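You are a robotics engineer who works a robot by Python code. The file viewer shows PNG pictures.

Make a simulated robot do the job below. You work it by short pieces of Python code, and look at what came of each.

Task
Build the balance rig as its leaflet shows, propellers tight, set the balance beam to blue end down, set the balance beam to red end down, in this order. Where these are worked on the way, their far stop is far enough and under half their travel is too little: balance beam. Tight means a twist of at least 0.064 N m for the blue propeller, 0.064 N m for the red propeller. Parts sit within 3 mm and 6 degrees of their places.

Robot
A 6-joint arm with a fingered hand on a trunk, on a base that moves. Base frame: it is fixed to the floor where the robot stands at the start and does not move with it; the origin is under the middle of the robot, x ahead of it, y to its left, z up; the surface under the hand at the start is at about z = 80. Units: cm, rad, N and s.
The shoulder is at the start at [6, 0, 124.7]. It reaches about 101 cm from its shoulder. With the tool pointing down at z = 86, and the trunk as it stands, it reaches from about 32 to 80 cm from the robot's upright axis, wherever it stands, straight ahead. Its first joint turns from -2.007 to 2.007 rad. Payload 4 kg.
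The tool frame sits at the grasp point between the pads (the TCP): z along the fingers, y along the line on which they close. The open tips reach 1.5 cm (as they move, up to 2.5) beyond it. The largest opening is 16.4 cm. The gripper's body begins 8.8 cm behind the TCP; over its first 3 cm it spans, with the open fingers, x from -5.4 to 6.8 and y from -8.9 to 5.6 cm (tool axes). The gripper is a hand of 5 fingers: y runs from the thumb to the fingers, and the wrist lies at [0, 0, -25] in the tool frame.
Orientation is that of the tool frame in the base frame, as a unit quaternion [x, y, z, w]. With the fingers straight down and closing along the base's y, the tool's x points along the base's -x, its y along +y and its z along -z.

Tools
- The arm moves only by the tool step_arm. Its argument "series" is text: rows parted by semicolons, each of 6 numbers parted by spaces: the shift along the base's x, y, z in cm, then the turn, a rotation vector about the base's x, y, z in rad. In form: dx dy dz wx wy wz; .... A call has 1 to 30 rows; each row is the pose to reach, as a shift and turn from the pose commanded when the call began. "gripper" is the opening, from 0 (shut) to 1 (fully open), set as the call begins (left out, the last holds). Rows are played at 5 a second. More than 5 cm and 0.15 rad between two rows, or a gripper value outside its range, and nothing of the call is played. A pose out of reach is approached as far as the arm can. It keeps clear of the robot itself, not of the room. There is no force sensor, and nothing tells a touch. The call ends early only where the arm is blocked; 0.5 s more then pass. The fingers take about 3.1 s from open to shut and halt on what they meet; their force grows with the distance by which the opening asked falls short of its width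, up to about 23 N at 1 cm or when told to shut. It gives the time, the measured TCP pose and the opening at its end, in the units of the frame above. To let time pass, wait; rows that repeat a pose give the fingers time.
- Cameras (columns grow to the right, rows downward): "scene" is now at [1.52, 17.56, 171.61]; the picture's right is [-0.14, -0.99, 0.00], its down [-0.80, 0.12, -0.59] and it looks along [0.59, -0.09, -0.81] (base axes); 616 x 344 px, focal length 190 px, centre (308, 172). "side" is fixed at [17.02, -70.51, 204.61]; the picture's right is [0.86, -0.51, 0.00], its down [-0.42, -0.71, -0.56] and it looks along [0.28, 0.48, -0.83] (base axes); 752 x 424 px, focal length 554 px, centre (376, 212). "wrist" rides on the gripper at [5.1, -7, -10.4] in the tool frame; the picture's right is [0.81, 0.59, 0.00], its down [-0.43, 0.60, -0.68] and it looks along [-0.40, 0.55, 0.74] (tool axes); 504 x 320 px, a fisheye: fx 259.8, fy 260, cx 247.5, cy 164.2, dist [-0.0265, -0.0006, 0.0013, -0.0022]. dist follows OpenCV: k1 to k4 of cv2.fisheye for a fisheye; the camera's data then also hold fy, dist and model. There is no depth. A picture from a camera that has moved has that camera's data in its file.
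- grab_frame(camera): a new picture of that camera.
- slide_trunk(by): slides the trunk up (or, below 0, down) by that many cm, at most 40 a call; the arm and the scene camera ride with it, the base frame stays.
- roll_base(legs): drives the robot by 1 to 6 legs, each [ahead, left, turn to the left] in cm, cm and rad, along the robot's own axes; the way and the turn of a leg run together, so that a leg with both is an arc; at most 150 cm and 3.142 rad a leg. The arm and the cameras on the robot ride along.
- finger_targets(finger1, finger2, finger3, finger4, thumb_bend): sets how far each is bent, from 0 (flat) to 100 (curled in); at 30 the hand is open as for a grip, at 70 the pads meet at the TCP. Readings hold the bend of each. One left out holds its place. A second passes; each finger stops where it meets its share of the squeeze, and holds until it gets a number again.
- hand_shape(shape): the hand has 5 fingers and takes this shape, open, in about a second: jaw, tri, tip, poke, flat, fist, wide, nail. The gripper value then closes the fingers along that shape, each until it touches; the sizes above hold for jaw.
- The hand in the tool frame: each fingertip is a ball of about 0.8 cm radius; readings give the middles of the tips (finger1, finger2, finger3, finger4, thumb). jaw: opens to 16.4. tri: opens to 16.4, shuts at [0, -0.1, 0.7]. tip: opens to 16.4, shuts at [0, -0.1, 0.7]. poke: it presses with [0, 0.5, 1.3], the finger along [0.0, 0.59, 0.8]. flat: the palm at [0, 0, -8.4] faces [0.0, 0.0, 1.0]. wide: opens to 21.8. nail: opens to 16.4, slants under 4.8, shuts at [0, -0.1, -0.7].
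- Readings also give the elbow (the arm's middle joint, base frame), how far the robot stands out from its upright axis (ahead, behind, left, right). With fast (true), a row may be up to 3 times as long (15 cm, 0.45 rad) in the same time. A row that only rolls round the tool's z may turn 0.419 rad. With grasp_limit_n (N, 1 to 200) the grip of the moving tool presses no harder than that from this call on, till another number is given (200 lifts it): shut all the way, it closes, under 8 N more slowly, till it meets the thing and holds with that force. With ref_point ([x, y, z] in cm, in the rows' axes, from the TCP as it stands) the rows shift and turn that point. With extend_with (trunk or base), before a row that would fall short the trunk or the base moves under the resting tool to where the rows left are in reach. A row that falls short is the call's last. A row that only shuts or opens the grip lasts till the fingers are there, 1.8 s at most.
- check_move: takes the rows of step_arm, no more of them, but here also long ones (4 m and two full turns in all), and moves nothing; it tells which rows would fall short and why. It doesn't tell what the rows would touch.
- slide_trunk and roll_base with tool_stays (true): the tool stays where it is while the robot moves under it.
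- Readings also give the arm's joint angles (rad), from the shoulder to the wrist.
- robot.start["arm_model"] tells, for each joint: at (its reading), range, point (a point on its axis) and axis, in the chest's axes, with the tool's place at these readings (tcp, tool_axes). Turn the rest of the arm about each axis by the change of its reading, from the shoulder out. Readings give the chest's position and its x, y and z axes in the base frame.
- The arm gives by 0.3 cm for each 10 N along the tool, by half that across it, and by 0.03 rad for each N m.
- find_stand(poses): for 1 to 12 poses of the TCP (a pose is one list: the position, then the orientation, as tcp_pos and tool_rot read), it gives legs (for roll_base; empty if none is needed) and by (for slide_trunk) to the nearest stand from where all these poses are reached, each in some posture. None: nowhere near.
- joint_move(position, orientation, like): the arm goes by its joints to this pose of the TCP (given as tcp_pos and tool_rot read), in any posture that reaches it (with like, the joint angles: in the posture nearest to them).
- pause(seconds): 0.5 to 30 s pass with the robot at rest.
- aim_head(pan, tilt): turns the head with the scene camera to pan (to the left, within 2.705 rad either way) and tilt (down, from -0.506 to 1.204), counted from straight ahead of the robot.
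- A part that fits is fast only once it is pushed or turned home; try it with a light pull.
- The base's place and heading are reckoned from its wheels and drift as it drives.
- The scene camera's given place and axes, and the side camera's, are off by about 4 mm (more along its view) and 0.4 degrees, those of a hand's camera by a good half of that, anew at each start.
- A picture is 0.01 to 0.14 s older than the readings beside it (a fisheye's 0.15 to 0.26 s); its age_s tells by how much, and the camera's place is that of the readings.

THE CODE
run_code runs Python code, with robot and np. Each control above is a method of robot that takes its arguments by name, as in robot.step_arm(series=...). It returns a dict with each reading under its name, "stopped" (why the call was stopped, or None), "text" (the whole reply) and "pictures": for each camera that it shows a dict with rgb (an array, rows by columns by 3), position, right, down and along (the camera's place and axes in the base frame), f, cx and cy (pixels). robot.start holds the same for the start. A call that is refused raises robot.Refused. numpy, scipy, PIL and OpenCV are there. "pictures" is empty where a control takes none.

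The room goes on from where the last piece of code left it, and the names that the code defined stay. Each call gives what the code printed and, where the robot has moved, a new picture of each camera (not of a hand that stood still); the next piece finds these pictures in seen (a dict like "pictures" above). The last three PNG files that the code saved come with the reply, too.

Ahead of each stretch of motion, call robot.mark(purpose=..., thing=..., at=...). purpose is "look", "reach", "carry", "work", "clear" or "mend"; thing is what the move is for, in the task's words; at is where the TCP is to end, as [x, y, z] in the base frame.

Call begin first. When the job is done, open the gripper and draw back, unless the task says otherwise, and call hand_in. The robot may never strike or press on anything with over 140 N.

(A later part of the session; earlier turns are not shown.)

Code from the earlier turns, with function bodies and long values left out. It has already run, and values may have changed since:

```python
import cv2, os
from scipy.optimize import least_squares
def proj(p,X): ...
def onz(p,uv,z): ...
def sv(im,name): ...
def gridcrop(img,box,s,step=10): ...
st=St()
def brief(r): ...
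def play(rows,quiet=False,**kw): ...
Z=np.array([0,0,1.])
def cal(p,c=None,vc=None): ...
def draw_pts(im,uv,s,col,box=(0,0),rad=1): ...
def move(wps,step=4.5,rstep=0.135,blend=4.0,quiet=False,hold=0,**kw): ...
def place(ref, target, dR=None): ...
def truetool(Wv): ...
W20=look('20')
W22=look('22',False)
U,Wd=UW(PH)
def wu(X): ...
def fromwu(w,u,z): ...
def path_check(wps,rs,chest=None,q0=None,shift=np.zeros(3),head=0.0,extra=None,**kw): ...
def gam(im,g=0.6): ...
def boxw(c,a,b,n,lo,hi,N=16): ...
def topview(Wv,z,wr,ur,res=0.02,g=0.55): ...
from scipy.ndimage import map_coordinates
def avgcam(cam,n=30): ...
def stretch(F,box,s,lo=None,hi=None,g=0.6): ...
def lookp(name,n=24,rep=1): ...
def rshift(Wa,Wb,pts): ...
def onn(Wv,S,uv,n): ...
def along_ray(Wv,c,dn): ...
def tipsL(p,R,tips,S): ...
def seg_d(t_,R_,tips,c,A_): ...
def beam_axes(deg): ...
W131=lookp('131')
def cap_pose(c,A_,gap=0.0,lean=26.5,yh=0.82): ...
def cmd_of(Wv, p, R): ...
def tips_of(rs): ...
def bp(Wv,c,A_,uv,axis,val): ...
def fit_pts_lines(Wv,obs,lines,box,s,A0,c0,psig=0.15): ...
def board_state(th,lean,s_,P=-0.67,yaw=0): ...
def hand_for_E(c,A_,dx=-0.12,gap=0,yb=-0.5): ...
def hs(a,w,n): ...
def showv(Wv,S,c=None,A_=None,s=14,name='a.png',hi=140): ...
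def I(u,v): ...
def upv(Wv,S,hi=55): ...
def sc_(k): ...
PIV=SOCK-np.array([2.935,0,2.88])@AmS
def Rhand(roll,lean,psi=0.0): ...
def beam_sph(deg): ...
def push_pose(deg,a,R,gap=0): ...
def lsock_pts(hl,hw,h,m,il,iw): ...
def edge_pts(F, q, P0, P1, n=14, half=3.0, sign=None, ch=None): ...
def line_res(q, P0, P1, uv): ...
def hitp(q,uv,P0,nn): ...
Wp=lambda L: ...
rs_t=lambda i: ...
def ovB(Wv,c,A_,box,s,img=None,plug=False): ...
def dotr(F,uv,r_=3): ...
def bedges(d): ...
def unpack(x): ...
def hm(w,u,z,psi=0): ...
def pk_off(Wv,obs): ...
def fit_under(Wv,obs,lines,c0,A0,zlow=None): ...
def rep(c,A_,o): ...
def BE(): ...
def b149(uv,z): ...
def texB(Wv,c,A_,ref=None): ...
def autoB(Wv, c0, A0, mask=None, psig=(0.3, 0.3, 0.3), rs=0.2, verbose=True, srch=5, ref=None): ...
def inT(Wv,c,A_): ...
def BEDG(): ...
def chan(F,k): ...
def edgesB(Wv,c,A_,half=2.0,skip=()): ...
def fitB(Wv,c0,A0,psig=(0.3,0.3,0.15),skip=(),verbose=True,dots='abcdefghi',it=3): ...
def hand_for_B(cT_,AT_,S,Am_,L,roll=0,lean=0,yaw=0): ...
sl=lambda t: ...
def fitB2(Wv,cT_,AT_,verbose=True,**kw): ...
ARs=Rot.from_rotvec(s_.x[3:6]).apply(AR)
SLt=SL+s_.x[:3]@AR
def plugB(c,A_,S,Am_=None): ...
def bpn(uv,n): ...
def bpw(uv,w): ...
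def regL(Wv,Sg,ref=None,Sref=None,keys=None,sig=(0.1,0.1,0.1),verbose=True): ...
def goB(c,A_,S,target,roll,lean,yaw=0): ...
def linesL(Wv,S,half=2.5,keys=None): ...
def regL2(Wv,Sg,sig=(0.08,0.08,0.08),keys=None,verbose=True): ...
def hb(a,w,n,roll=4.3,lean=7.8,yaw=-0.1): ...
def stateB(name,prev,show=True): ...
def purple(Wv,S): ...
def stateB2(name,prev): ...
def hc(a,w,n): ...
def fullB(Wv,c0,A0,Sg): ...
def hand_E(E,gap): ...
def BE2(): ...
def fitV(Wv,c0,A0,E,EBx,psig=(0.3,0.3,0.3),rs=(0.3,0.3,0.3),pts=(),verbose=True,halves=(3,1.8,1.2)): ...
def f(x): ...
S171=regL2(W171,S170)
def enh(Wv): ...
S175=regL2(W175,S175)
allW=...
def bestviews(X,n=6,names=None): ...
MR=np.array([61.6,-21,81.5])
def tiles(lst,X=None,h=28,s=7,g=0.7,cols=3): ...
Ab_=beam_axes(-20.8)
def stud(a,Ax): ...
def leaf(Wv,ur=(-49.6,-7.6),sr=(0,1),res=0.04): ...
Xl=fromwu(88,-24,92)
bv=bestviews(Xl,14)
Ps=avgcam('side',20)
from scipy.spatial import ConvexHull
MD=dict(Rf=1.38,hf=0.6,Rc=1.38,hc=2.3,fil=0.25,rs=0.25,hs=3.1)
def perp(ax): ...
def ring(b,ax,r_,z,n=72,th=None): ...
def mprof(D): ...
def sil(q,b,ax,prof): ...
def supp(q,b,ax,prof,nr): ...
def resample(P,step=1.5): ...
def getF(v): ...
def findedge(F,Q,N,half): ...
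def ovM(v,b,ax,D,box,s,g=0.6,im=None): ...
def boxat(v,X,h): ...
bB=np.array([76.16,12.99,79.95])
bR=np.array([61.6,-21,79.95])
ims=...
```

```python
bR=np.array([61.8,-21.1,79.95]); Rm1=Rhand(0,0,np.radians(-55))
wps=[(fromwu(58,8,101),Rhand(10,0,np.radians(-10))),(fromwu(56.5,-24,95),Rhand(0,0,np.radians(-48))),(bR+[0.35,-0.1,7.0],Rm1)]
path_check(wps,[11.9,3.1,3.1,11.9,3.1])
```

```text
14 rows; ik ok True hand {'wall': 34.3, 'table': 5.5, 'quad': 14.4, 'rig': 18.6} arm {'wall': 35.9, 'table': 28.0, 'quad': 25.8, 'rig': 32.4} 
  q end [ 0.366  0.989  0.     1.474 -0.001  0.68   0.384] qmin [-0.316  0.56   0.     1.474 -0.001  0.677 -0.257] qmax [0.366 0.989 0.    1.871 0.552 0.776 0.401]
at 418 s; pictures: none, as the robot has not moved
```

```python
robot.mark(purpose='reach',thing='red motor',at=(bR+[0,0,2.3]).round(1).tolist())
r=robot.hand_shape(shape='tri'); st.last=r; brief(r)
r=move(wps,gripper=0.27)
W176=lookp('176')
box=boxat(W176,bR+1.5*Z,45); sv(ovM(W176,bR,Z,MD,box,10),'a.png')
```

```text
t 418.4 tcp [55.67, 28.04, 100.04] rot [0.614, 0.759, 0.135, -0.17] open 15.62 stopped None
  err [-0.336  0.082 -0.022] rot err(mrad) [ 1.297 -1.858  4.519] joints [-0.33, 0.656, 0.0, 1.751, 0.634, 0.792, -0.353]
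  bend [12.0, 31.0, 31.0, 8.0, 32.0] tips [[10.58, -3.45, -0.5], [5.18, 7.03, 0.68], [-5.17, 7.11, 0.64], [-11.07, -3.64, -0.78], [0.02, -8.84, 0.72]]
t 422.5 tcp [61.72, -21.04, 87.04] rot [0.916, 0.402, 0.0, 0.003] open 4.44 stopped None
  err [-0.43  0.16  0.09] rot err(mrad) [-5.499 -2.396  5.245] joints [0.358, 0.969, 0.0, 1.504, -0.007, 0.663, 0.386]
  bend [0.0, 59.0, 59.0, 0.0, 59.0] tips [[11.29, -3.58, -1.05], [1.81, 2.37, 0.54], [-1.82, 2.39, 0.68], [-11.27, -3.6, -1.15], [-0.04, -2.86, 0.75]]
camtool err [-0.488  0.104  0.134] [-4.896 -1.045  5.414]
t 423.0 err [-0.44  0.16  0.09] in beam [ 0.2  -0.4   0.17] bend [0.0, 59.0, 59.0, 0.0, 59.0] open 4.42
at 423 s; pictures: scene, wrist, side, a.png
```

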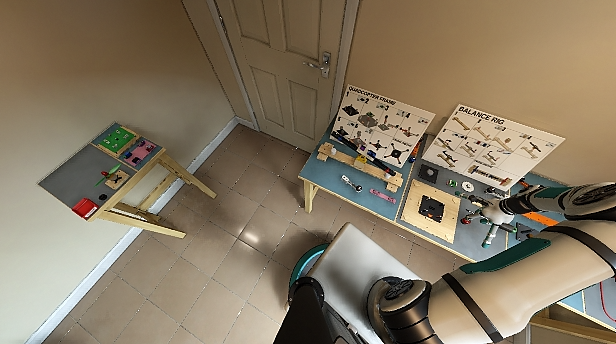

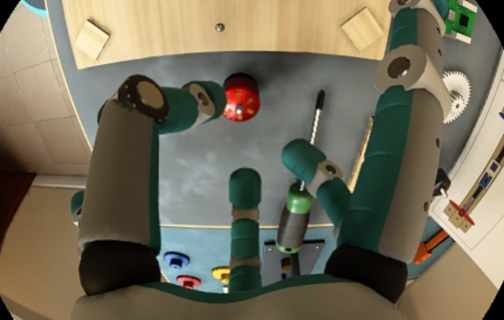

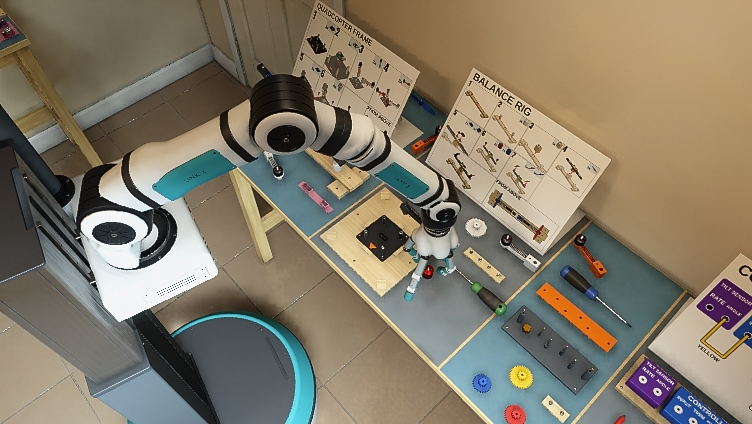

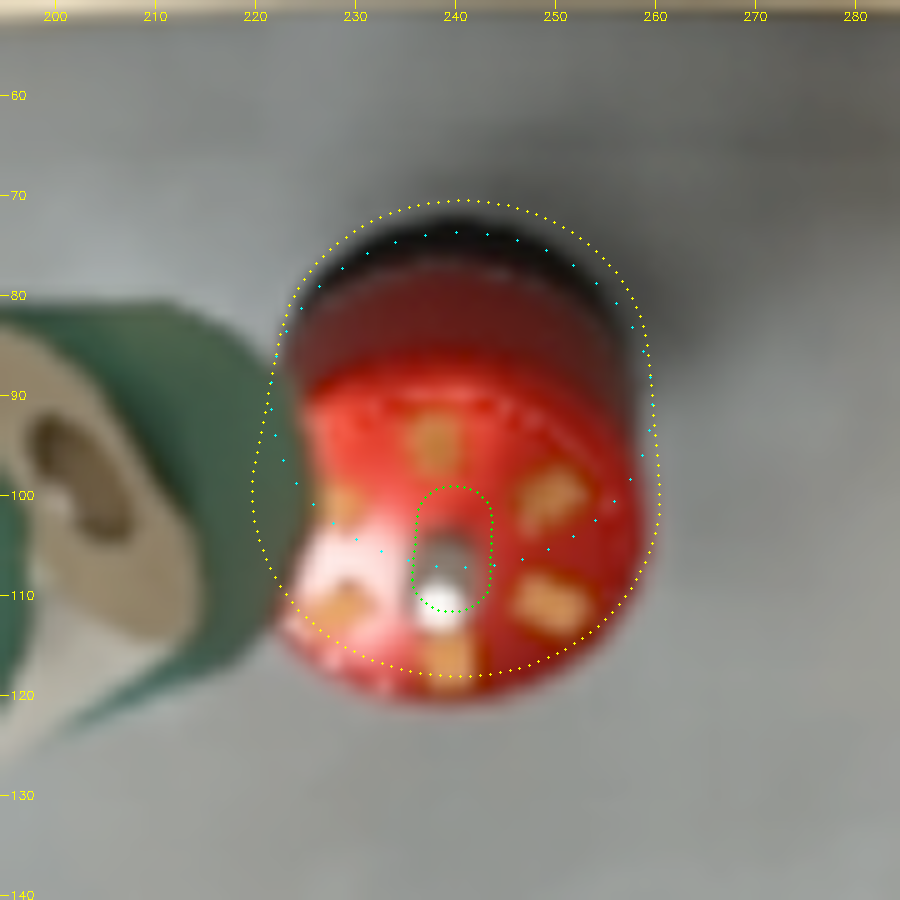

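```python
def finger_mask(F):
    R_,G_,B_=[cv2.GaussianBlur(F[...,c].astype(np.float32),(0,0),0.7) for c in range(3)]
    m=((G_>R_*1.22+3)&(G_>B_*0.93)&(G_>25)).astype(np.uint8); return cv2.dilate(m,np.ones((5,5),np.uint8))
def medges(v,b,ax,D,half,excl=None,fm=True):
    q=cal(v); F=getF(v); Q,N=resample(sil(q,b,ax,mprof(D)),1.5); E,g,ok=findedge(F,Q,N,half)
    m=finger_mask(F) if fm else np.zeros(F.shape[:2]); ii=np.clip(np.round(E).astype(int),0,[F.shape[1]-1,F.shape[0]-1]); ok&=m[ii[:,1],ii[:,0]]==0
    if excl is not None: ok&=~excl(Q)
    out=dict(E=E[ok],N=N[ok],w=np.clip(g[ok]/10,0.05,1))
    # foot/can boundary, near side
    e1,e2=perp(ax); d=q['position']-b; t0=np.arctan2(d@e2,d@e1); th=t0+np.linspace(-1.0,1.0,17); P=proj(q,ring(b,ax,D['Rf'],D['hf'],th=th)); T=np.gradient(P,axis=0); T/=np.linalg.norm(T,axis=1)[:,None]; N2=np.c_[T[:,1],-T[:,0]]
    if N2[8]@(P[8]-proj(q,b+D['hf']*ax)[0])<0: N2=-N2
    E,g,ok=findedge(F,P,N2,min(half,2.0)); ii=np.clip(np.round(E).astype(int),0,[F.shape[1]-1,F.shape[0]-1]); ok&=m[ii[:,1],ii[:,0]]==0
    if excl is not None: ok&=~excl(P)
    out.update(E2=E[ok],N2=N2[ok],w2=np.clip(g[ok]/10,0.05,1)); return out
def mres(v,b,ax,D,ed):
    q=cal(v); r1=((ed['E']*ed['N']).sum(1)-supp(q,b,ax,mprof(D),ed['N']))*ed['w']
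    r2=((ed['E2']*ed['N2']).sum(1)-supp(q,b,ax,[(D['Rf'],D['hf'])],ed['N2']))*ed['w2'] if len(ed['E2']) else np.zeros(0)
    return np.r_[r1,r2]
vs=[(W176,bR+[0.15,-0.05,0],None),(W22,bB+[0.1,0,0],lambda Q:(Q[:,1]>243)),(W20,bB+[0.1,0,0],lambda Q:(Q[:,0]>93))]
keys=['Rf','Rc','hc','hf','fil']; D=dict(MD,hf=0.75,hc=2.45); bs=[v[1] for v in vs]
for half in (3,2,1.5):
    eds=[medges(v[0],b,Z,D,half,v[2],fm=(i==0)) for i,(v,b) in enumerate(zip(vs,bs))]
    def f(x):
        D_=dict(D,**dict(zip(keys,x[:5]))); return np.r_[np.concatenate([mres(v[0],np.r_[x[5+2*i:7+2*i],79.95],Z,D_,eds[i]) for i,v in enumerate(vs)])/0.3,(x[4]-0.25)/0.1]
    s_=least_squares(f,np.r_[[D[k] for k in keys],np.concatenate([b[:2] for b in bs])],loss='soft_l1'); x=s_.x; D=dict(D,**dict(zip(keys,x[:5]))); bs=[np.r_[x[5+2*i:7+2*i],79.95] for i in range(3)]
print(D,bs,np.sqrt(np.mean(s_.fun**2))*.3)
ims=[ovM(v[0],b,Z,D,boxat(v[0],b+1.5*Z,30),7) for v,b in zip(vs,bs)]
sv(np.hstack(ims),'a.png')
t_,R_=truetool(W176); print('true tool',t_,t_-st.p,(R_*st.R.inv()).as_rotvec())
print('top centre by spots',onz(cal(W176),(238.9,105.7),79.95+D['hc']))
```

```text
{'Rf': np.float64(1.321114609652581), 'hf': np.float64(0.8687627204000608), 'Rc': np.float64(1.3417847893611734), 'hc': np.float64(2.5265948285360498), 'fil': np.float64(0.09716959034162327), 'rs': 0.25, 'hs': 3.1} [array([ 61.762, -21.165,  79.95 ]), array([76.057, 13.001, 79.95 ]), array([76.1  , 13.008, 79.95 ])] 0.23233514049565815
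true tool [ 62.15 -21.2   86.95] [ 0. -0. -0.] [-0.005 -0.001  0.005]
top centre by spots [ 61.764 -21.243  82.477]
at 423 s; pictures: a.png
```

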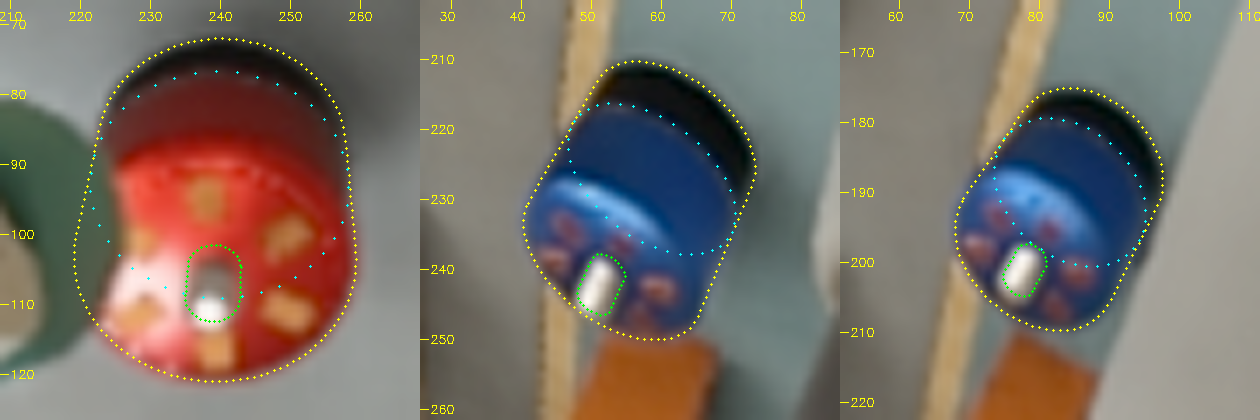

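```python
MD=dict(D,hs=3.3,rs=0.22); bR=np.array([61.76,-21.19,79.95])
robot.mark(purpose='reach',thing='red motor',at=(bR+[0,0,2.3]).round(1).tolist())
r=move([(bR+[0,0,4.5],Rm1),(bR+[0,0,2.3],Rm1)],step=2.5,blend=1.0,gripper=0.22)
r=play([(st.p,st.R)],gripper=0.0,grasp_limit_n=200)
W177=lookp('177'); print(W177['tips'].round(2).tolist())
box=boxat(W177,bR+1.5*Z,50); sv(ovM(W177,bR,Z,MD,box,10),'a.png')
```

```text
t 423.9 tcp [61.29, -21.02, 82.17] rot [0.916, 0.401, 0.002, 0.0] open 3.74 stopped None
  err [-0.47  0.17 -0.08] rot err(mrad) [ 1.598 -3.667  3.414] joints [0.361, 1.065, 0.0, 1.47, 0.005, 0.602, 0.372]
  bend [7.0, 63.0, 64.0, 2.0, 62.0] tips [[10.98, -3.51, -0.8], [1.38, 1.91, 0.55], [-1.34, 1.84, 0.5], [-11.15, -3.63, -0.83], [-0.02, -2.24, 0.34]]
t 425.1 tcp [61.3, -21.02, 82.2] rot [0.916, 0.401, 0.002, 0.0] open 2.37 stopped None
  err [-0.46  0.17 -0.05] rot err(mrad) [ 1.598 -3.667  3.414] joints [0.361, 1.065, 0.0, 1.47, 0.005, 0.602, 0.372]
  bend [8.0, 65.0, 64.0, 3.0, 64.0] tips [[10.9, -3.52, -0.78], [1.17, 1.47, 0.57], [-1.16, 1.63, 0.7], [-10.89, -3.62, -0.74], [0.0, -2.03, 0.59]]
camtool err [-0.569  0.2    0.149] [ 2.23  -4.856  6.629]
t 425.6 err [-0.47  0.17 -0.06] in beam [ 0.27 -0.42  0.04] bend [16.0, 65.0, 64.0, 15.0, 64.0] open 2.4
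[[10.11, -3.33, -0.09], [1.17, 1.47, 0.57], [-1.03, 1.52, 0.62], [-10.16, -3.36, -0.09], [-0.02, -1.87, 0.61]]
at 426 s; pictures: scene, wrist, side, a.png
```

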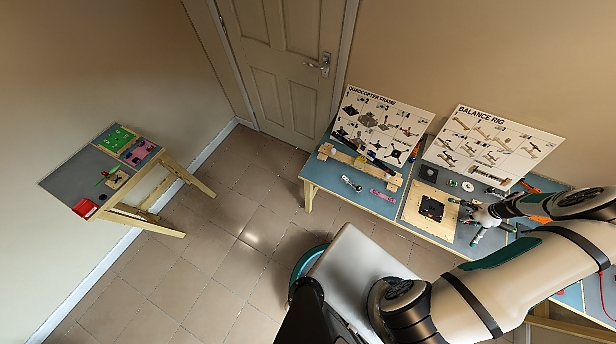

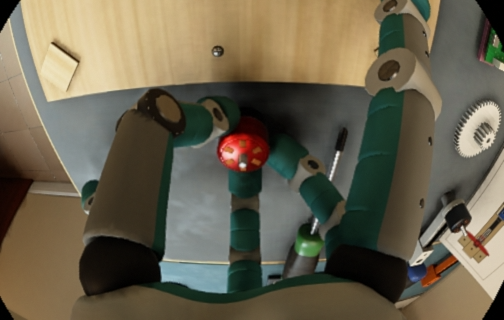

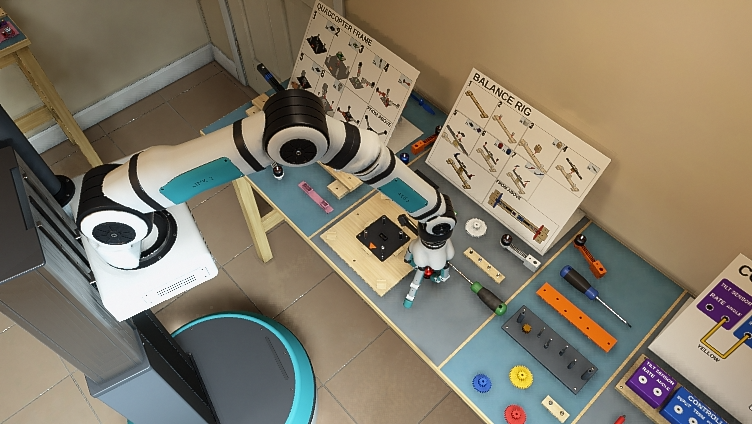

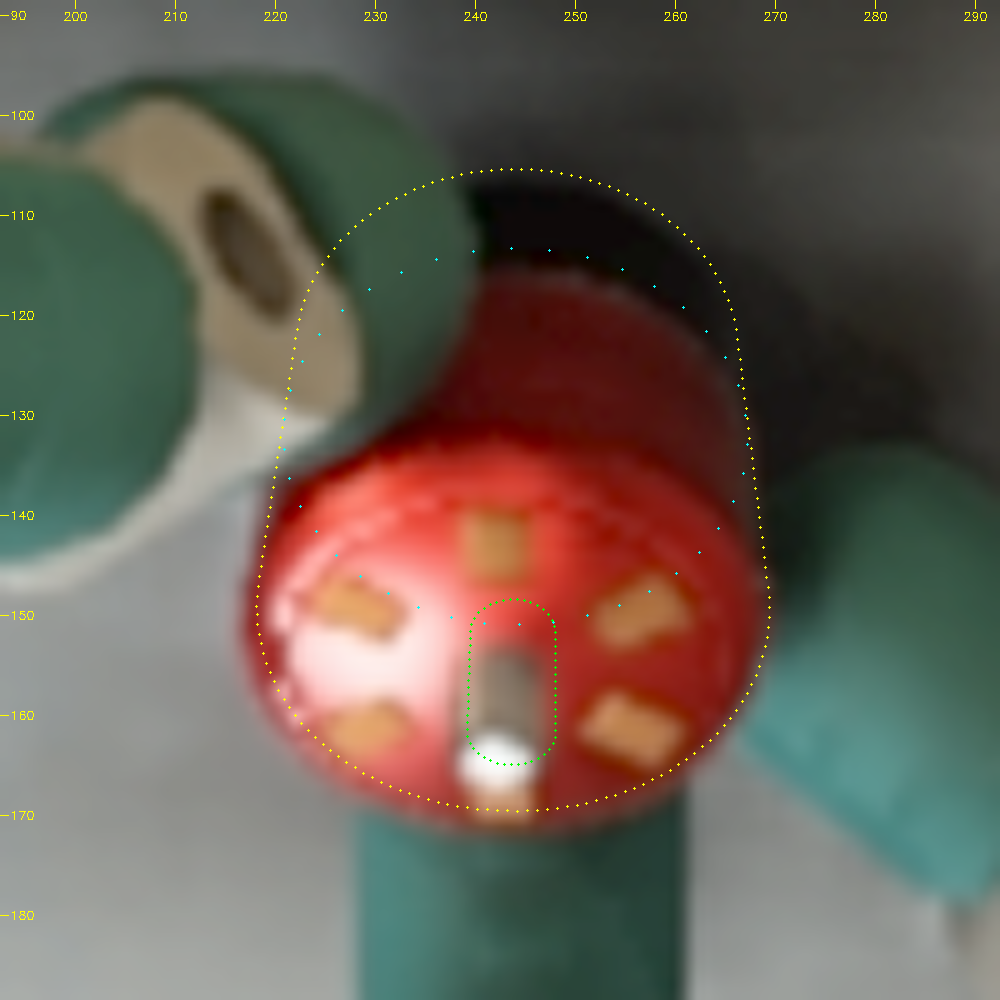

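```python
STR=PIV+np.array([-17,0,0.85])@ARs; Rr=Rhand(20.8,0,0.0)
def hs_(a,w,n): return (STR+np.array([a,w,n+2.3])@ARs,Rr)
wps=[(st.p+[0,0,6],Rm1),(fromwu(57.5,-17,96),Rhand(10,0,np.radians(-28))),(hs_(-1.0,0,7.5)[0],Rr),hs_(0,0,4.5)]
path_check(wps,[11.5,1.9,1.9,11.5,1.9],blend=3.0)
robot.mark(purpose='carry',thing='red motor',at=hs_(0,0,0)[0].round(1).tolist())
r=move(wps,blend=3.0)
W178=lookp('178'); print(W178['tips'].round(2).tolist())
sv(gam(W178['rgb'],0.6).repeat(2,0).repeat(2,1),'b.png')
box=(190,50,320,180); sv(gridcrop(gam(W178['rgb'],0.55),box,8,10),'a.png')
```

```text
11 rows; ik ok True hand {'wall': 34.7, 'table': 3.2, 'quad': 11.6, 'rig': 18.4} arm {'wall': 35.0, 'table': 25.7, 'quad': 22.3, 'rig': 31.7} 
  q end [-0.111  0.777  0.     1.724  0.541  0.756 -0.519] qmin [-0.111  0.707  0.     1.473 -0.001  0.643 -0.519] qmax [0.365 1.026 0.    1.749 0.541 0.792 0.385]
t 429.0 tcp [58.36, 14.91, 93.71] rot [0.616, 0.766, 0.115, -0.14] open 2.38 stopped None
  err [-0.389  0.109 -0.061] rot err(mrad) [ 2.247 -3.303  4.55 ] joints [-0.113, 0.763, 0.0, 1.747, 0.552, 0.745, -0.539]
  bend [17.0, 65.0, 65.0, 21.0, 64.0] tips [[10.03, -3.14, 0.0], [1.17, 1.47, 0.57], [-1.03, 1.52, 0.62], [-9.49, -3.08, 0.28], [-0.02, -1.87, 0.61]]
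camtool err [-0.363 -0.108  0.058] [ 4.379 -3.325  2.314]
t 429.5 err [-0.39  0.1  -0.06] in beam [ 0.19 -0.36  0.01] bend [17.0, 65.0, 65.0, 21.0, 64.0] open 2.38
[[10.03, -3.14, 0.0], [1.17, 1.47, 0.57], [-1.03, 1.52, 0.62], [-9.49, -3.08, 0.28], [-0.02, -1.87, 0.61]]
at 430 s; pictures: scene, wrist, side, b.png, a.png
```

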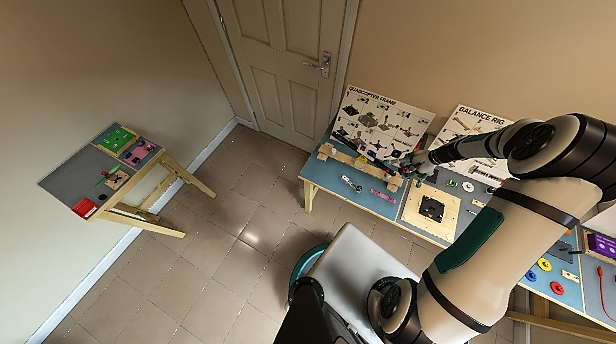

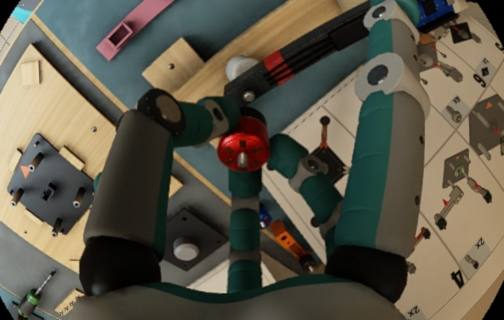

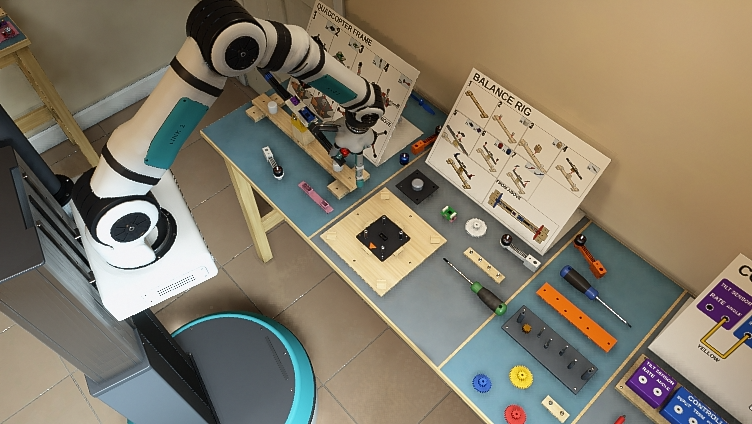

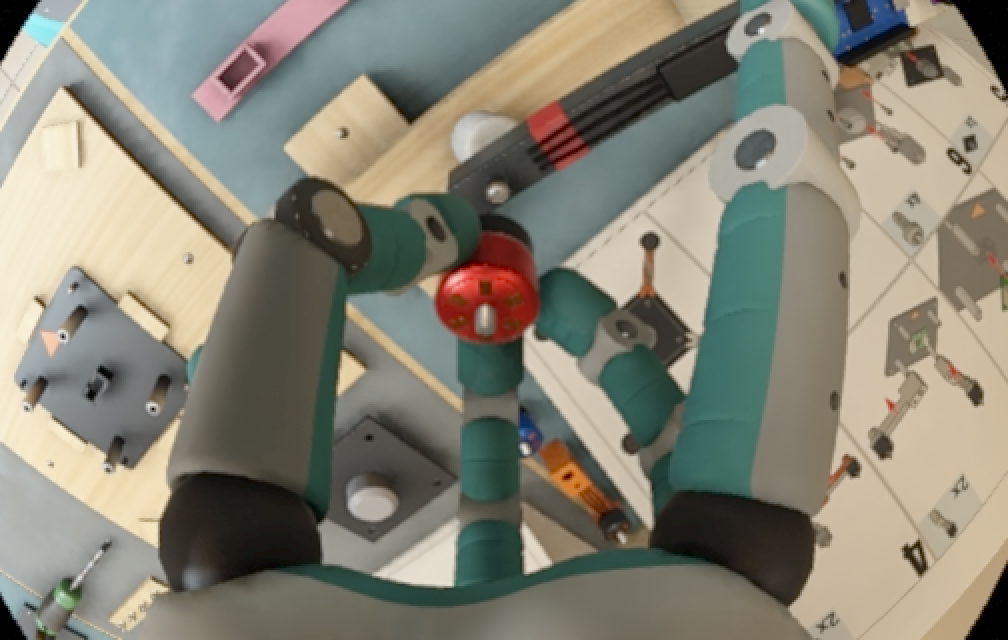

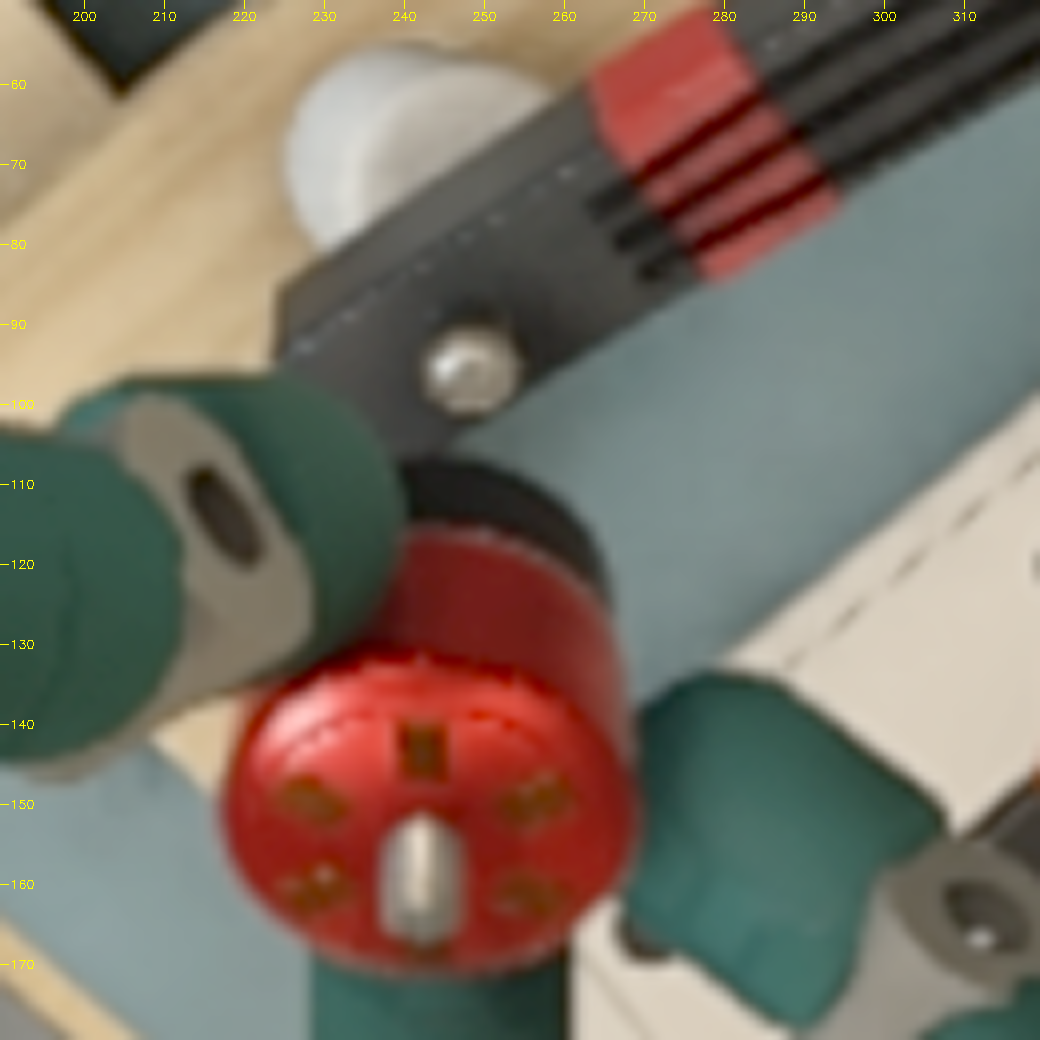

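```python
def spots(v,b,ax,D,ph0=None,rsp=0.78):
    # six window centres on the motor's top
    q=cal(v); F=getF(v); g=(F[...,1]+4)/(F[...,2]+10); out=[]
    e1,e2=perp(ax)
    if ph0 is None:
        phs=np.radians(np.arange(0,60,2.)); sc=[]
        for ph in phs:
            uv=proj(q,ring(b,ax,rsp,D['hc'],th=ph+np.arange(6)*np.pi/3)); sc.append(map_coordinates(g,[uv[:,1],uv[:,0]],order=1).mean())
        ph0=phs[np.argmax(sc)]
    return ph0
def fitM(v,b0,ax0,D,psig=(0.3,0.3,0.3),rs=0.05,excl=None,pts=(),verbose=True,halves=(3,2,1.3)):
    b,ax=b0,ax0; e1,e2=perp(ax0); B0=np.array([e1,e2,ax0]); q=cal(v)
    for half in halves:
        ed=medges(v,b,ax,D,half,excl)
        def un(x): 
            ax=ax0+x[3]*e1+x[4]*e2; ax=ax/np.linalg.norm(ax); return b0+x[:3]@B0+1.6*(ax0-ax),ax
        def f(x):
            b,ax=un(x); return np.r_[mres(v,b,ax,D,ed)/0.3/2,np.concatenate([(proj(q,b+z*ax)[0]-uv)/sg for z,uv,sg in pts]+[np.zeros(0)]),x[:3]/np.array(psig),x[3:]/rs]
        s_=least_squares(f,np.zeros(5),loss='soft_l1'); b,ax=un(s_.x)
    sd=np.sqrt(np.diag(np.linalg.inv(s_.jac.T@s_.jac))); t_,R_=truetool(v)
    if verbose: print('motor: bottom in tool',R_.inv().apply(b-t_).round(3),'axis',R_.inv().apply(ax).round(3),'sd',sd.round(3),'rms',np.sqrt(np.mean(mres(v,b,ax,D,ed)**2)).round(2),len(ed['E']))
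    return b,ax,ed
t_,R_=truetool(W178); b0=t_+R_.apply([0,0,2.3]); ax0=-R_.apply([0,0,1])
exM=lambda Q:((Q[:,0]<241)&(Q[:,1]<138))
bm,axm,ed=fitM(W178,b0,ax0,MD,excl=exM)
box=(210,80,290,180); im=ovM(W178,bm,axm,MD,box,10); draw_pts(im,ed['E'],10,(255,0,255),box,2); draw_pts(im,ed['E2'],10,(255,0,255),box,2); sv(im,'a.png')
t_,R_=truetool(W177); b7,ax7,ed=fitM(W177,t_+R_.apply([0,0,2.3]),-R_.apply([0,0,1]),MD,excl=exM); print(b7,ax7)
q=cal(W178)
for nm,uv,n_ in [('stud top',(248.3,95.7),1.0),('stud L',(242.3,95.7),1.0),('stud R',(254.4,95.7),1.0),('stud base front',(249,86),0),('FT edge',(240,84.3),0),('FT edge2',(260,71.2),0),('BT edge',(270,89.6),0),('BT2',(310,63.5),0),('band BR',(279,85),0),('band BL',(295,74.5),0),('end FT',(223.6,94.5),0)]:
    print(nm,((hitp(q,uv,STR+n_*ARs[2],ARs[2])-STR)@ARs.T).round(2))
for nm,uv in [('FB',(240,74.5)),('FB end',(224,85.3)),('FB2',(262.5,59))]: print(nm,((hitp(q,uv,STR-0.85*ARs[1],ARs[1])-STR)@ARs.T).round(2))
```

```text
motor: bottom in tool [ 0.007 -0.035  2.121] axis [-0.01   0.002 -1.   ] sd [0.018 0.027 0.037 0.01  0.016] rms 0.38 79
motor: bottom in tool [-0.158  0.112  2.585] axis [ 0.01   0.106 -0.994] sd [0.041 0.016 0.053 0.03  0.018] rms 0.46 54
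[ 61.748 -21.376  79.665] [ 0.08  -0.067  0.995]
stud top [0.33 0.07 1.  ]
stud L [-0.01 -0.18  1.  ]
stud R [0.67 0.33 1.  ]
stud base front [ 0.55 -0.13  0.  ]
FT edge [ 0.1  -0.63  0.  ]
FT edge2 [ 1.88 -0.64 -0.  ]
BT edge [1.64 1.01 0.  ]
BT2 [ 5.2   0.84 -0.  ]
band BR [2.4  1.07 0.  ]
band BL [3.83 1.   0.  ]
end FT [-1.39 -0.68  0.  ]
FB [ 0.24 -0.85 -1.27]
FB end [-1.32 -0.85 -1.27]
FB2 [ 2.34 -0.85 -1.46]
at 430 s; pictures: a.png
```

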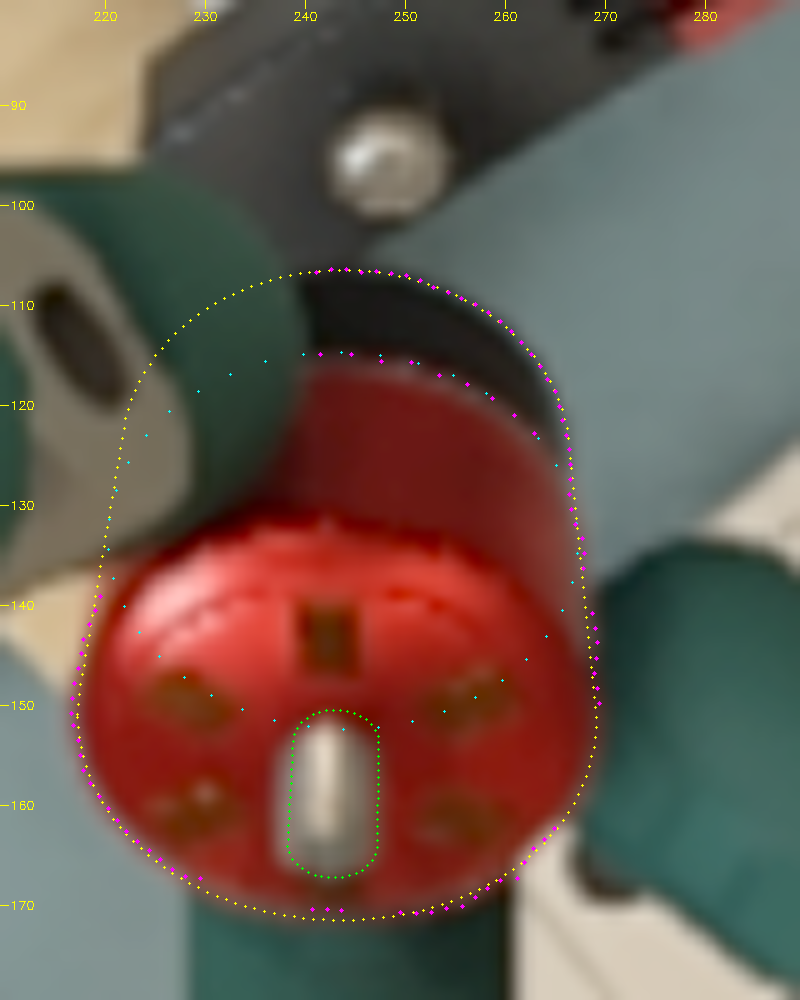

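```python
q=cal(W178); F=W178['F']; Y=chan(F,0)
def trace(v,O,Ax,P0,P1,n,half,plane,sign=None):
    q=cal(v); e=edge_pts(v['F'],q,O+np.array(P0)@Ax,O+np.array(P1)@Ax,n=n,half=half,ch=chan(v['F'],0),sign=sign)
    return np.array([np.r_[(hitp(q,x[0],O+np.array(P0)@Ax,Ax[plane])-O)@Ax.T,x[1]] for x in e])
print('BT',trace(W178,STR,ARs,[0.9,1.0,0],[8,0.9,0],11,3,2).round(2)[:,[0,1,3]].tolist())
print('FB',trace(W178,STR,ARs,[-1,-0.68,-1.7],[10,-0.8,-1.7],14,3,2).round(2)[:,[0,1,3]].tolist())
print((S175-SLt)@ARs.T,(S171-SLt)@ARs.T,((S175-STR)@ARs.T))
for k in ['W131','W128','W127']:
    v=globals()[k]; q=cal(v); O=PIV+np.array([17,0,0.85])@Ab_
    print(k,((q['position']-O)@Ab_.T).round(1))
q=cal(W131)
for nm,uv,n_ in [('top',(477.3,38),0.65),('L',(471.7,38),.65),('R',(483,38),.65),('U',(477.3,32),.65),('D',(477.3,44),.65),('base',(469.5,29),0),('FT',(460,19.5),0),('BT',(460,43.6),0),('end',(489.5,37),0)]: print(nm,((hitp(q,uv,O+n_*Ab_[2],Ab_[2])-O)@Ab_.T).round(2))
box=(215,40,345,110); sv(stretch(F,box,9,lo=0,hi=70,g=0.8),'a.png')
box=(380,0,470,50); sv(ovB(W178,S175+np.array([0,0,0.16])@ARs,ARs,box,12),'b.png')
```

```text
BT [[0.9, 1.02, 24.85], [1.61, 1.01, 22.69], [2.32, 1.01, 18.14], [3.04, 0.79, 26.61], [3.75, 0.82, 20.05], [4.45, 0.97, 29.2], [5.16, 0.97, 30.3], [5.87, 0.96, 30.95], [6.58, 0.97, 24.13], [7.29, 0.95, 31.38], [8.0, 1.07, 37.21]]
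FB [[-1.0, -0.71, 41.71], [-0.15, -0.72, 53.93], [0.69, -0.72, 39.3], [1.54, -0.74, 48.01], [2.39, -0.77, 10.52], [3.24, -0.8, 26.81], [4.08, -0.75, 54.72], [4.92, -0.77, 51.82], [5.77, -0.76, 60.66], [6.62, -0.76, 67.69], [7.46, -0.78, 62.79], [8.31, -0.77, 60.06], [9.15, -0.77, 50.53], [10.0, -0.8, 55.27]]
[ 0.103  0.13  -0.358] [ 0.16  -0.12  -0.349] [14.958  0.072  1.561]
W131 [-7.6 -8.9 10.7]
W128 [-7.3 -8.9 10.8]
W127 [-8.3 -9.  11.9]
top [-0.09  0.09  0.65]
L [-0.51  0.02  0.65]
R [0.35 0.17 0.65]
U [-0.1  -0.31  0.65]
D [-0.08  0.51  0.65]
base [-0.22 -0.06 -0.  ]
FT [-0.88 -0.8  -0.  ]
BT [-0.94  0.82  0.  ]
end [1.42 0.77 0.  ]
at 430 s; pictures: a.png, b.png
```

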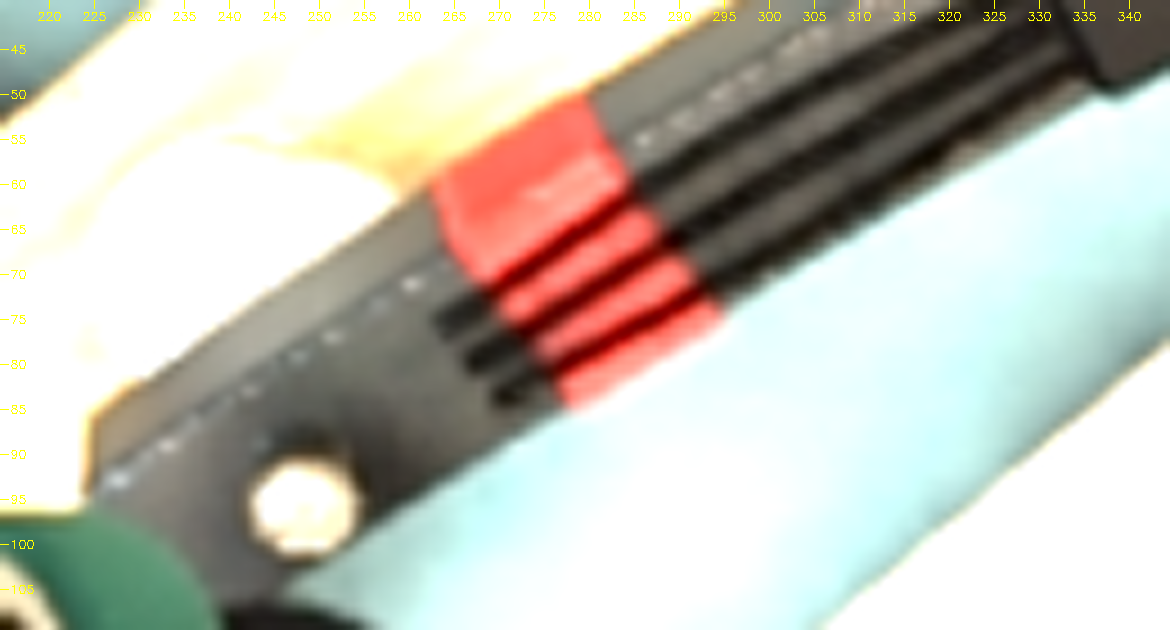

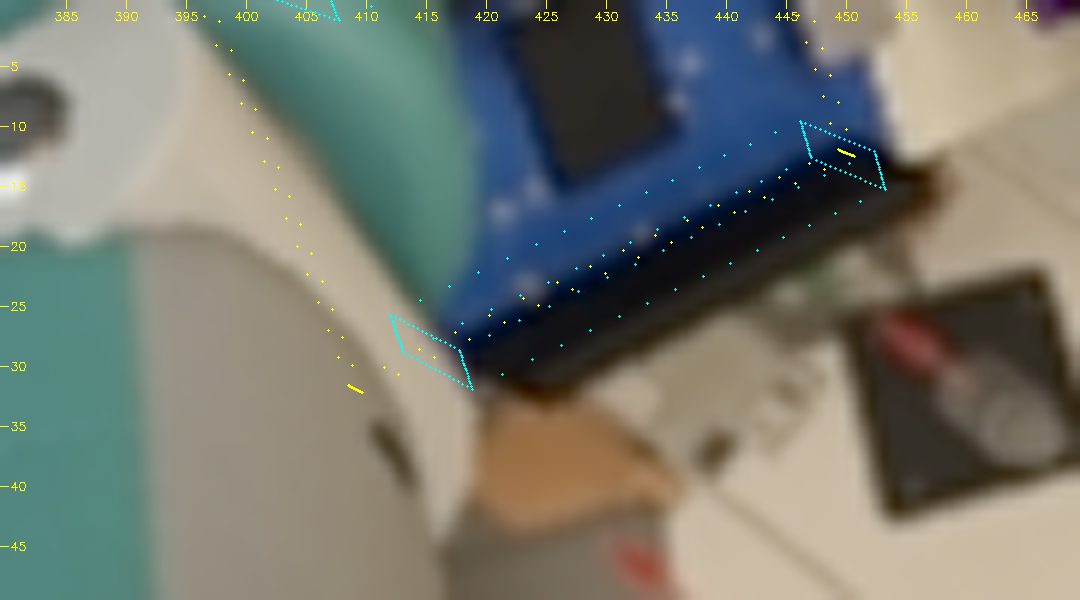

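```python
ST0=STR+np.array([0.41,0.19,0.0])@ARs; HS=0.66
t_,R_=truetool(W178); bT=R_.inv().apply(bm-t_); axT=R_.inv().apply(axm)
robot.mark(purpose='carry',thing='red motor',at=(ST0+2.15*ARs[2]).round(1).tolist())
p,R=place(bm,ST0+(HS+0.6)*ARs[2]); r=move([(p+1.2*ARs[2],R),(p,R)],step=1.5,blend=0.5)
W179=lookp('179')
t_,R_=truetool(W179); bm2,axm2,ed=fitM(W179,t_+R_.apply(bT),R_.apply(axT),MD,excl=exM)
print('motor rel stud',((bm2-ST0)@ARs.T).round(3))
box=(205,55,335,175); im=ovM(W179,bm2,axm2,MD,box,8,g=0.5)
draw_pts(im,proj(cal(W179),boxw(ST0,*ARs,[-1.82,-0.83,-1.65],[8,0.83,0])),8,(255,0,255),box,1); sv(im,'a.png')
```

```text
t 430.7 tcp [58.17, 16.47, 90.74] rot [0.616, 0.766, 0.115, -0.14] open 2.38 stopped None
  err [-0.455  0.116  0.043] rot err(mrad) [ 2.247 -3.303  4.55 ] joints [-0.143, 0.829, 0.0, 1.724, 0.586, 0.7, -0.553]
  bend [17.0, 65.0, 64.0, 21.0, 64.0] tips [[10.03, -3.14, 0.0], [1.17, 1.47, 0.57], [-1.21, 1.45, 0.7], [-9.49, -3.08, 0.28], [-0.02, -1.87, 0.61]]
camtool err [-0.421 -0.055  0.067] [ 4.284 -4.077  4.85 ]
t 431.2 err [-0.44  0.11  0.05] in beam [ 0.16 -0.41  0.12] bend [17.0, 65.0, 64.0, 21.0, 64.0] open 2.38
motor: bottom in tool [-0.008 -0.011  2.138] axis [-0.018 -0.007 -1.   ] sd [0.02  0.029 0.04  0.014 0.021] rms 0.47 70
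motor rel stud [-0.015  0.024  1.244]
at 431 s; pictures: scene, wrist, side, a.png
```

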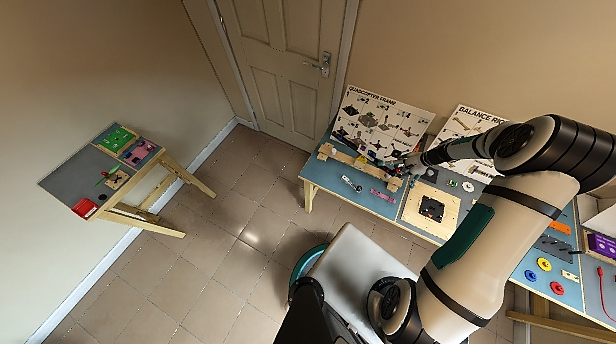

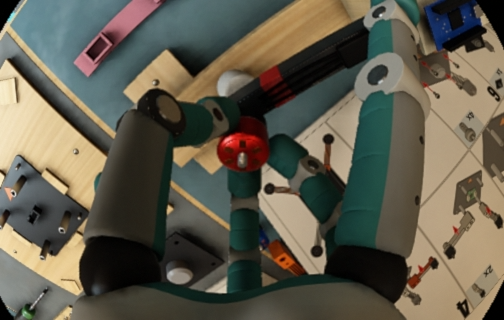

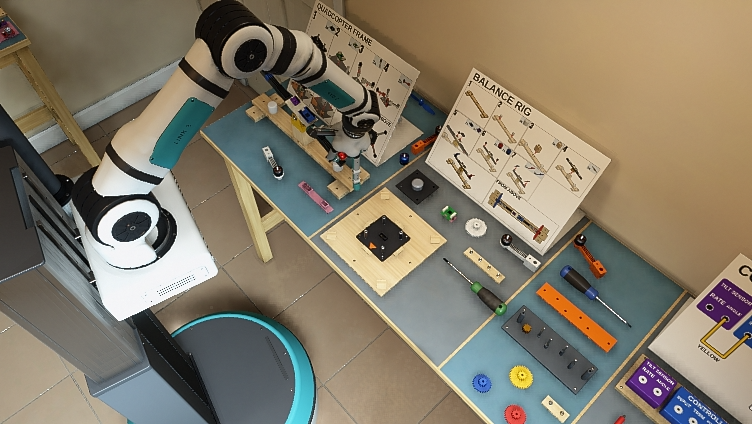

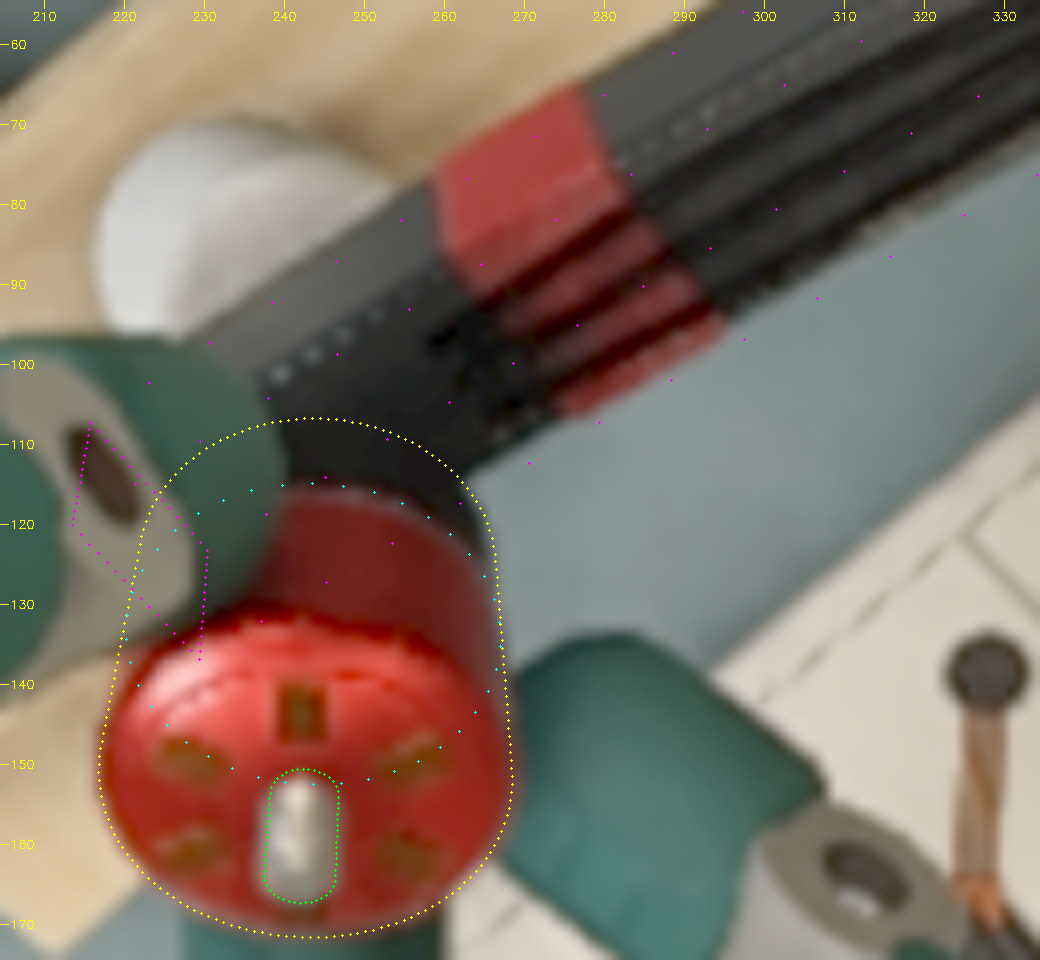

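```python
HB=0.81
def EL(sgn=1,a0=2.0,a1=3.42):
    L={'BT1':([0.6,HB,0],[1.7,HB,0]),'BT2':([4.2,HB,0],[7.0,HB,0]),'FB1':([-0.1,-HB,-2*HB],[1.2,-HB,-2*HB]),'FB2':([3.9,-HB,-2*HB],[9,-HB,-2*HB]),
       'b0F':([a0,-HB,-1.35],[a0,-HB,-0.25]),'b1F':([a1,-HB,-1.35],[a1,-HB,-0.25]),'b0T':([a0,-0.7,0.02],[a0,0.75,0.02]),'b1T':([a1,-0.7,0.02],[a1,0.75,0.02])}
    return {k:tuple(np.array(x)*[sgn,1,1] for x in v) for k,v in L.items()}
def beam_edges(v,O,Ax,L,half,col='r'):
    q=cal(v); F=v['F']; Y=chan(F,0); C=(F[...,0]-F[...,1]) if col=='r' else (F[...,2]-F[...,0]); out={}
    for k,(a_,b_) in L.items():
        e=edge_pts(F,q,O+a_@Ax,O+b_@Ax,n=8,half=half,ch=C if k[0]=='b' else Y); out[k]=(np.array([x[0] for x in e]),np.array([x[1] for x in e]))
    return out
def beam_res(v,O,Ax,L,ed):
    q=cal(v); return {k:float(np.median([line_res(q,O+L[k][0]@Ax,O+L[k][1]@Ax,uv) for uv in ed[k][0]])) for k in ed}
def regE(v,O0,Ax,L,bias,sig=(0.15,0.15,0.1),col='r',verbose=True,halves=(4,2)):
    O=O0
    for half in halves:
        ed=beam_edges(v,O,Ax,L,half,col)
        def f(x):
            r_=beam_res(v,O0+x@Ax,Ax,L,ed); return np.r_[[(r_[k]-bias.get(k,0))/0.25 for k in r_],x/np.array(sig)]
        s_=least_squares(f,np.zeros(3),loss='soft_l1'); O=O0+s_.x@Ax
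    if verbose: print('regE',s_.x.round(3),dict(zip(ed,(s_.fun[:-3]*.25).round(2).tolist())))
    return O
Lr=EL(); ed=beam_edges(W178,ST0,ARs,Lr,2.5); bias178=beam_res(W178,ST0,ARs,Lr,ed); print({k:round(x,2) for k,x in bias178.items()})
for sn in (0.01,0.1,1.0):
    O=regE(W179,ST0,ARs,Lr,bias178,sig=(0.3,0.3,sn)); print('  motor rel stud',((bm2-O)@ARs.T).round(3))
# blue board in this view, for its seating
c8,A8=autoB(W179,SLt+np.array([0.1,0,0.2])@ARs,ARs,psig=(0.3,0.3,0.3),rs=0.03); print(((c8-SLt)@ARs.T).round(2))
box=(410,0,504,70); sv(ovB(W179,c8,A8,box,12),'b.png')
```

```text
{'BT1': 0.2, 'BT2': -0.39, 'FB1': -1.6, 'FB2': -2.15, 'b0F': 1.08, 'b1F': 1.39, 'b0T': 0.3, 'b1T': 0.9}
regE [-0.047 -0.118 -0.001] {'BT1': -0.19, 'BT2': 0.06, 'FB1': -0.04, 'FB2': 0.16, 'b0F': -0.09, 'b1F': 0.24, 'b0T': -0.37, 'b1T': 0.12}
  motor rel stud [0.032 0.142 1.245]
regE [-0.059 -0.087 -0.067] {'BT1': -0.08, 'BT2': 0.12, 'FB1': -0.13, 'FB2': 0.12, 'b0F': -0.02, 'b1F': 0.18, 'b0T': -0.41, 'b1T': 0.1}
  motor rel stud [0.043 0.111 1.311]
regE [-0.066 -0.058 -0.13 ] {'BT1': -0.01, 'BT2': 0.18, 'FB1': -0.21, 'FB2': 0.09, 'b0F': 0.05, 'b1F': 0.16, 'b0T': -0.35, 'b1T': 0.03}
  motor rel stud [0.051 0.082 1.374]
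shift [ 0.082  0.141 -0.042] turn(board axes, deg) [-1.37  0.6   1.82] rms 1.56
[0.18 0.14 0.16]
at 431 s; pictures: b.png
```

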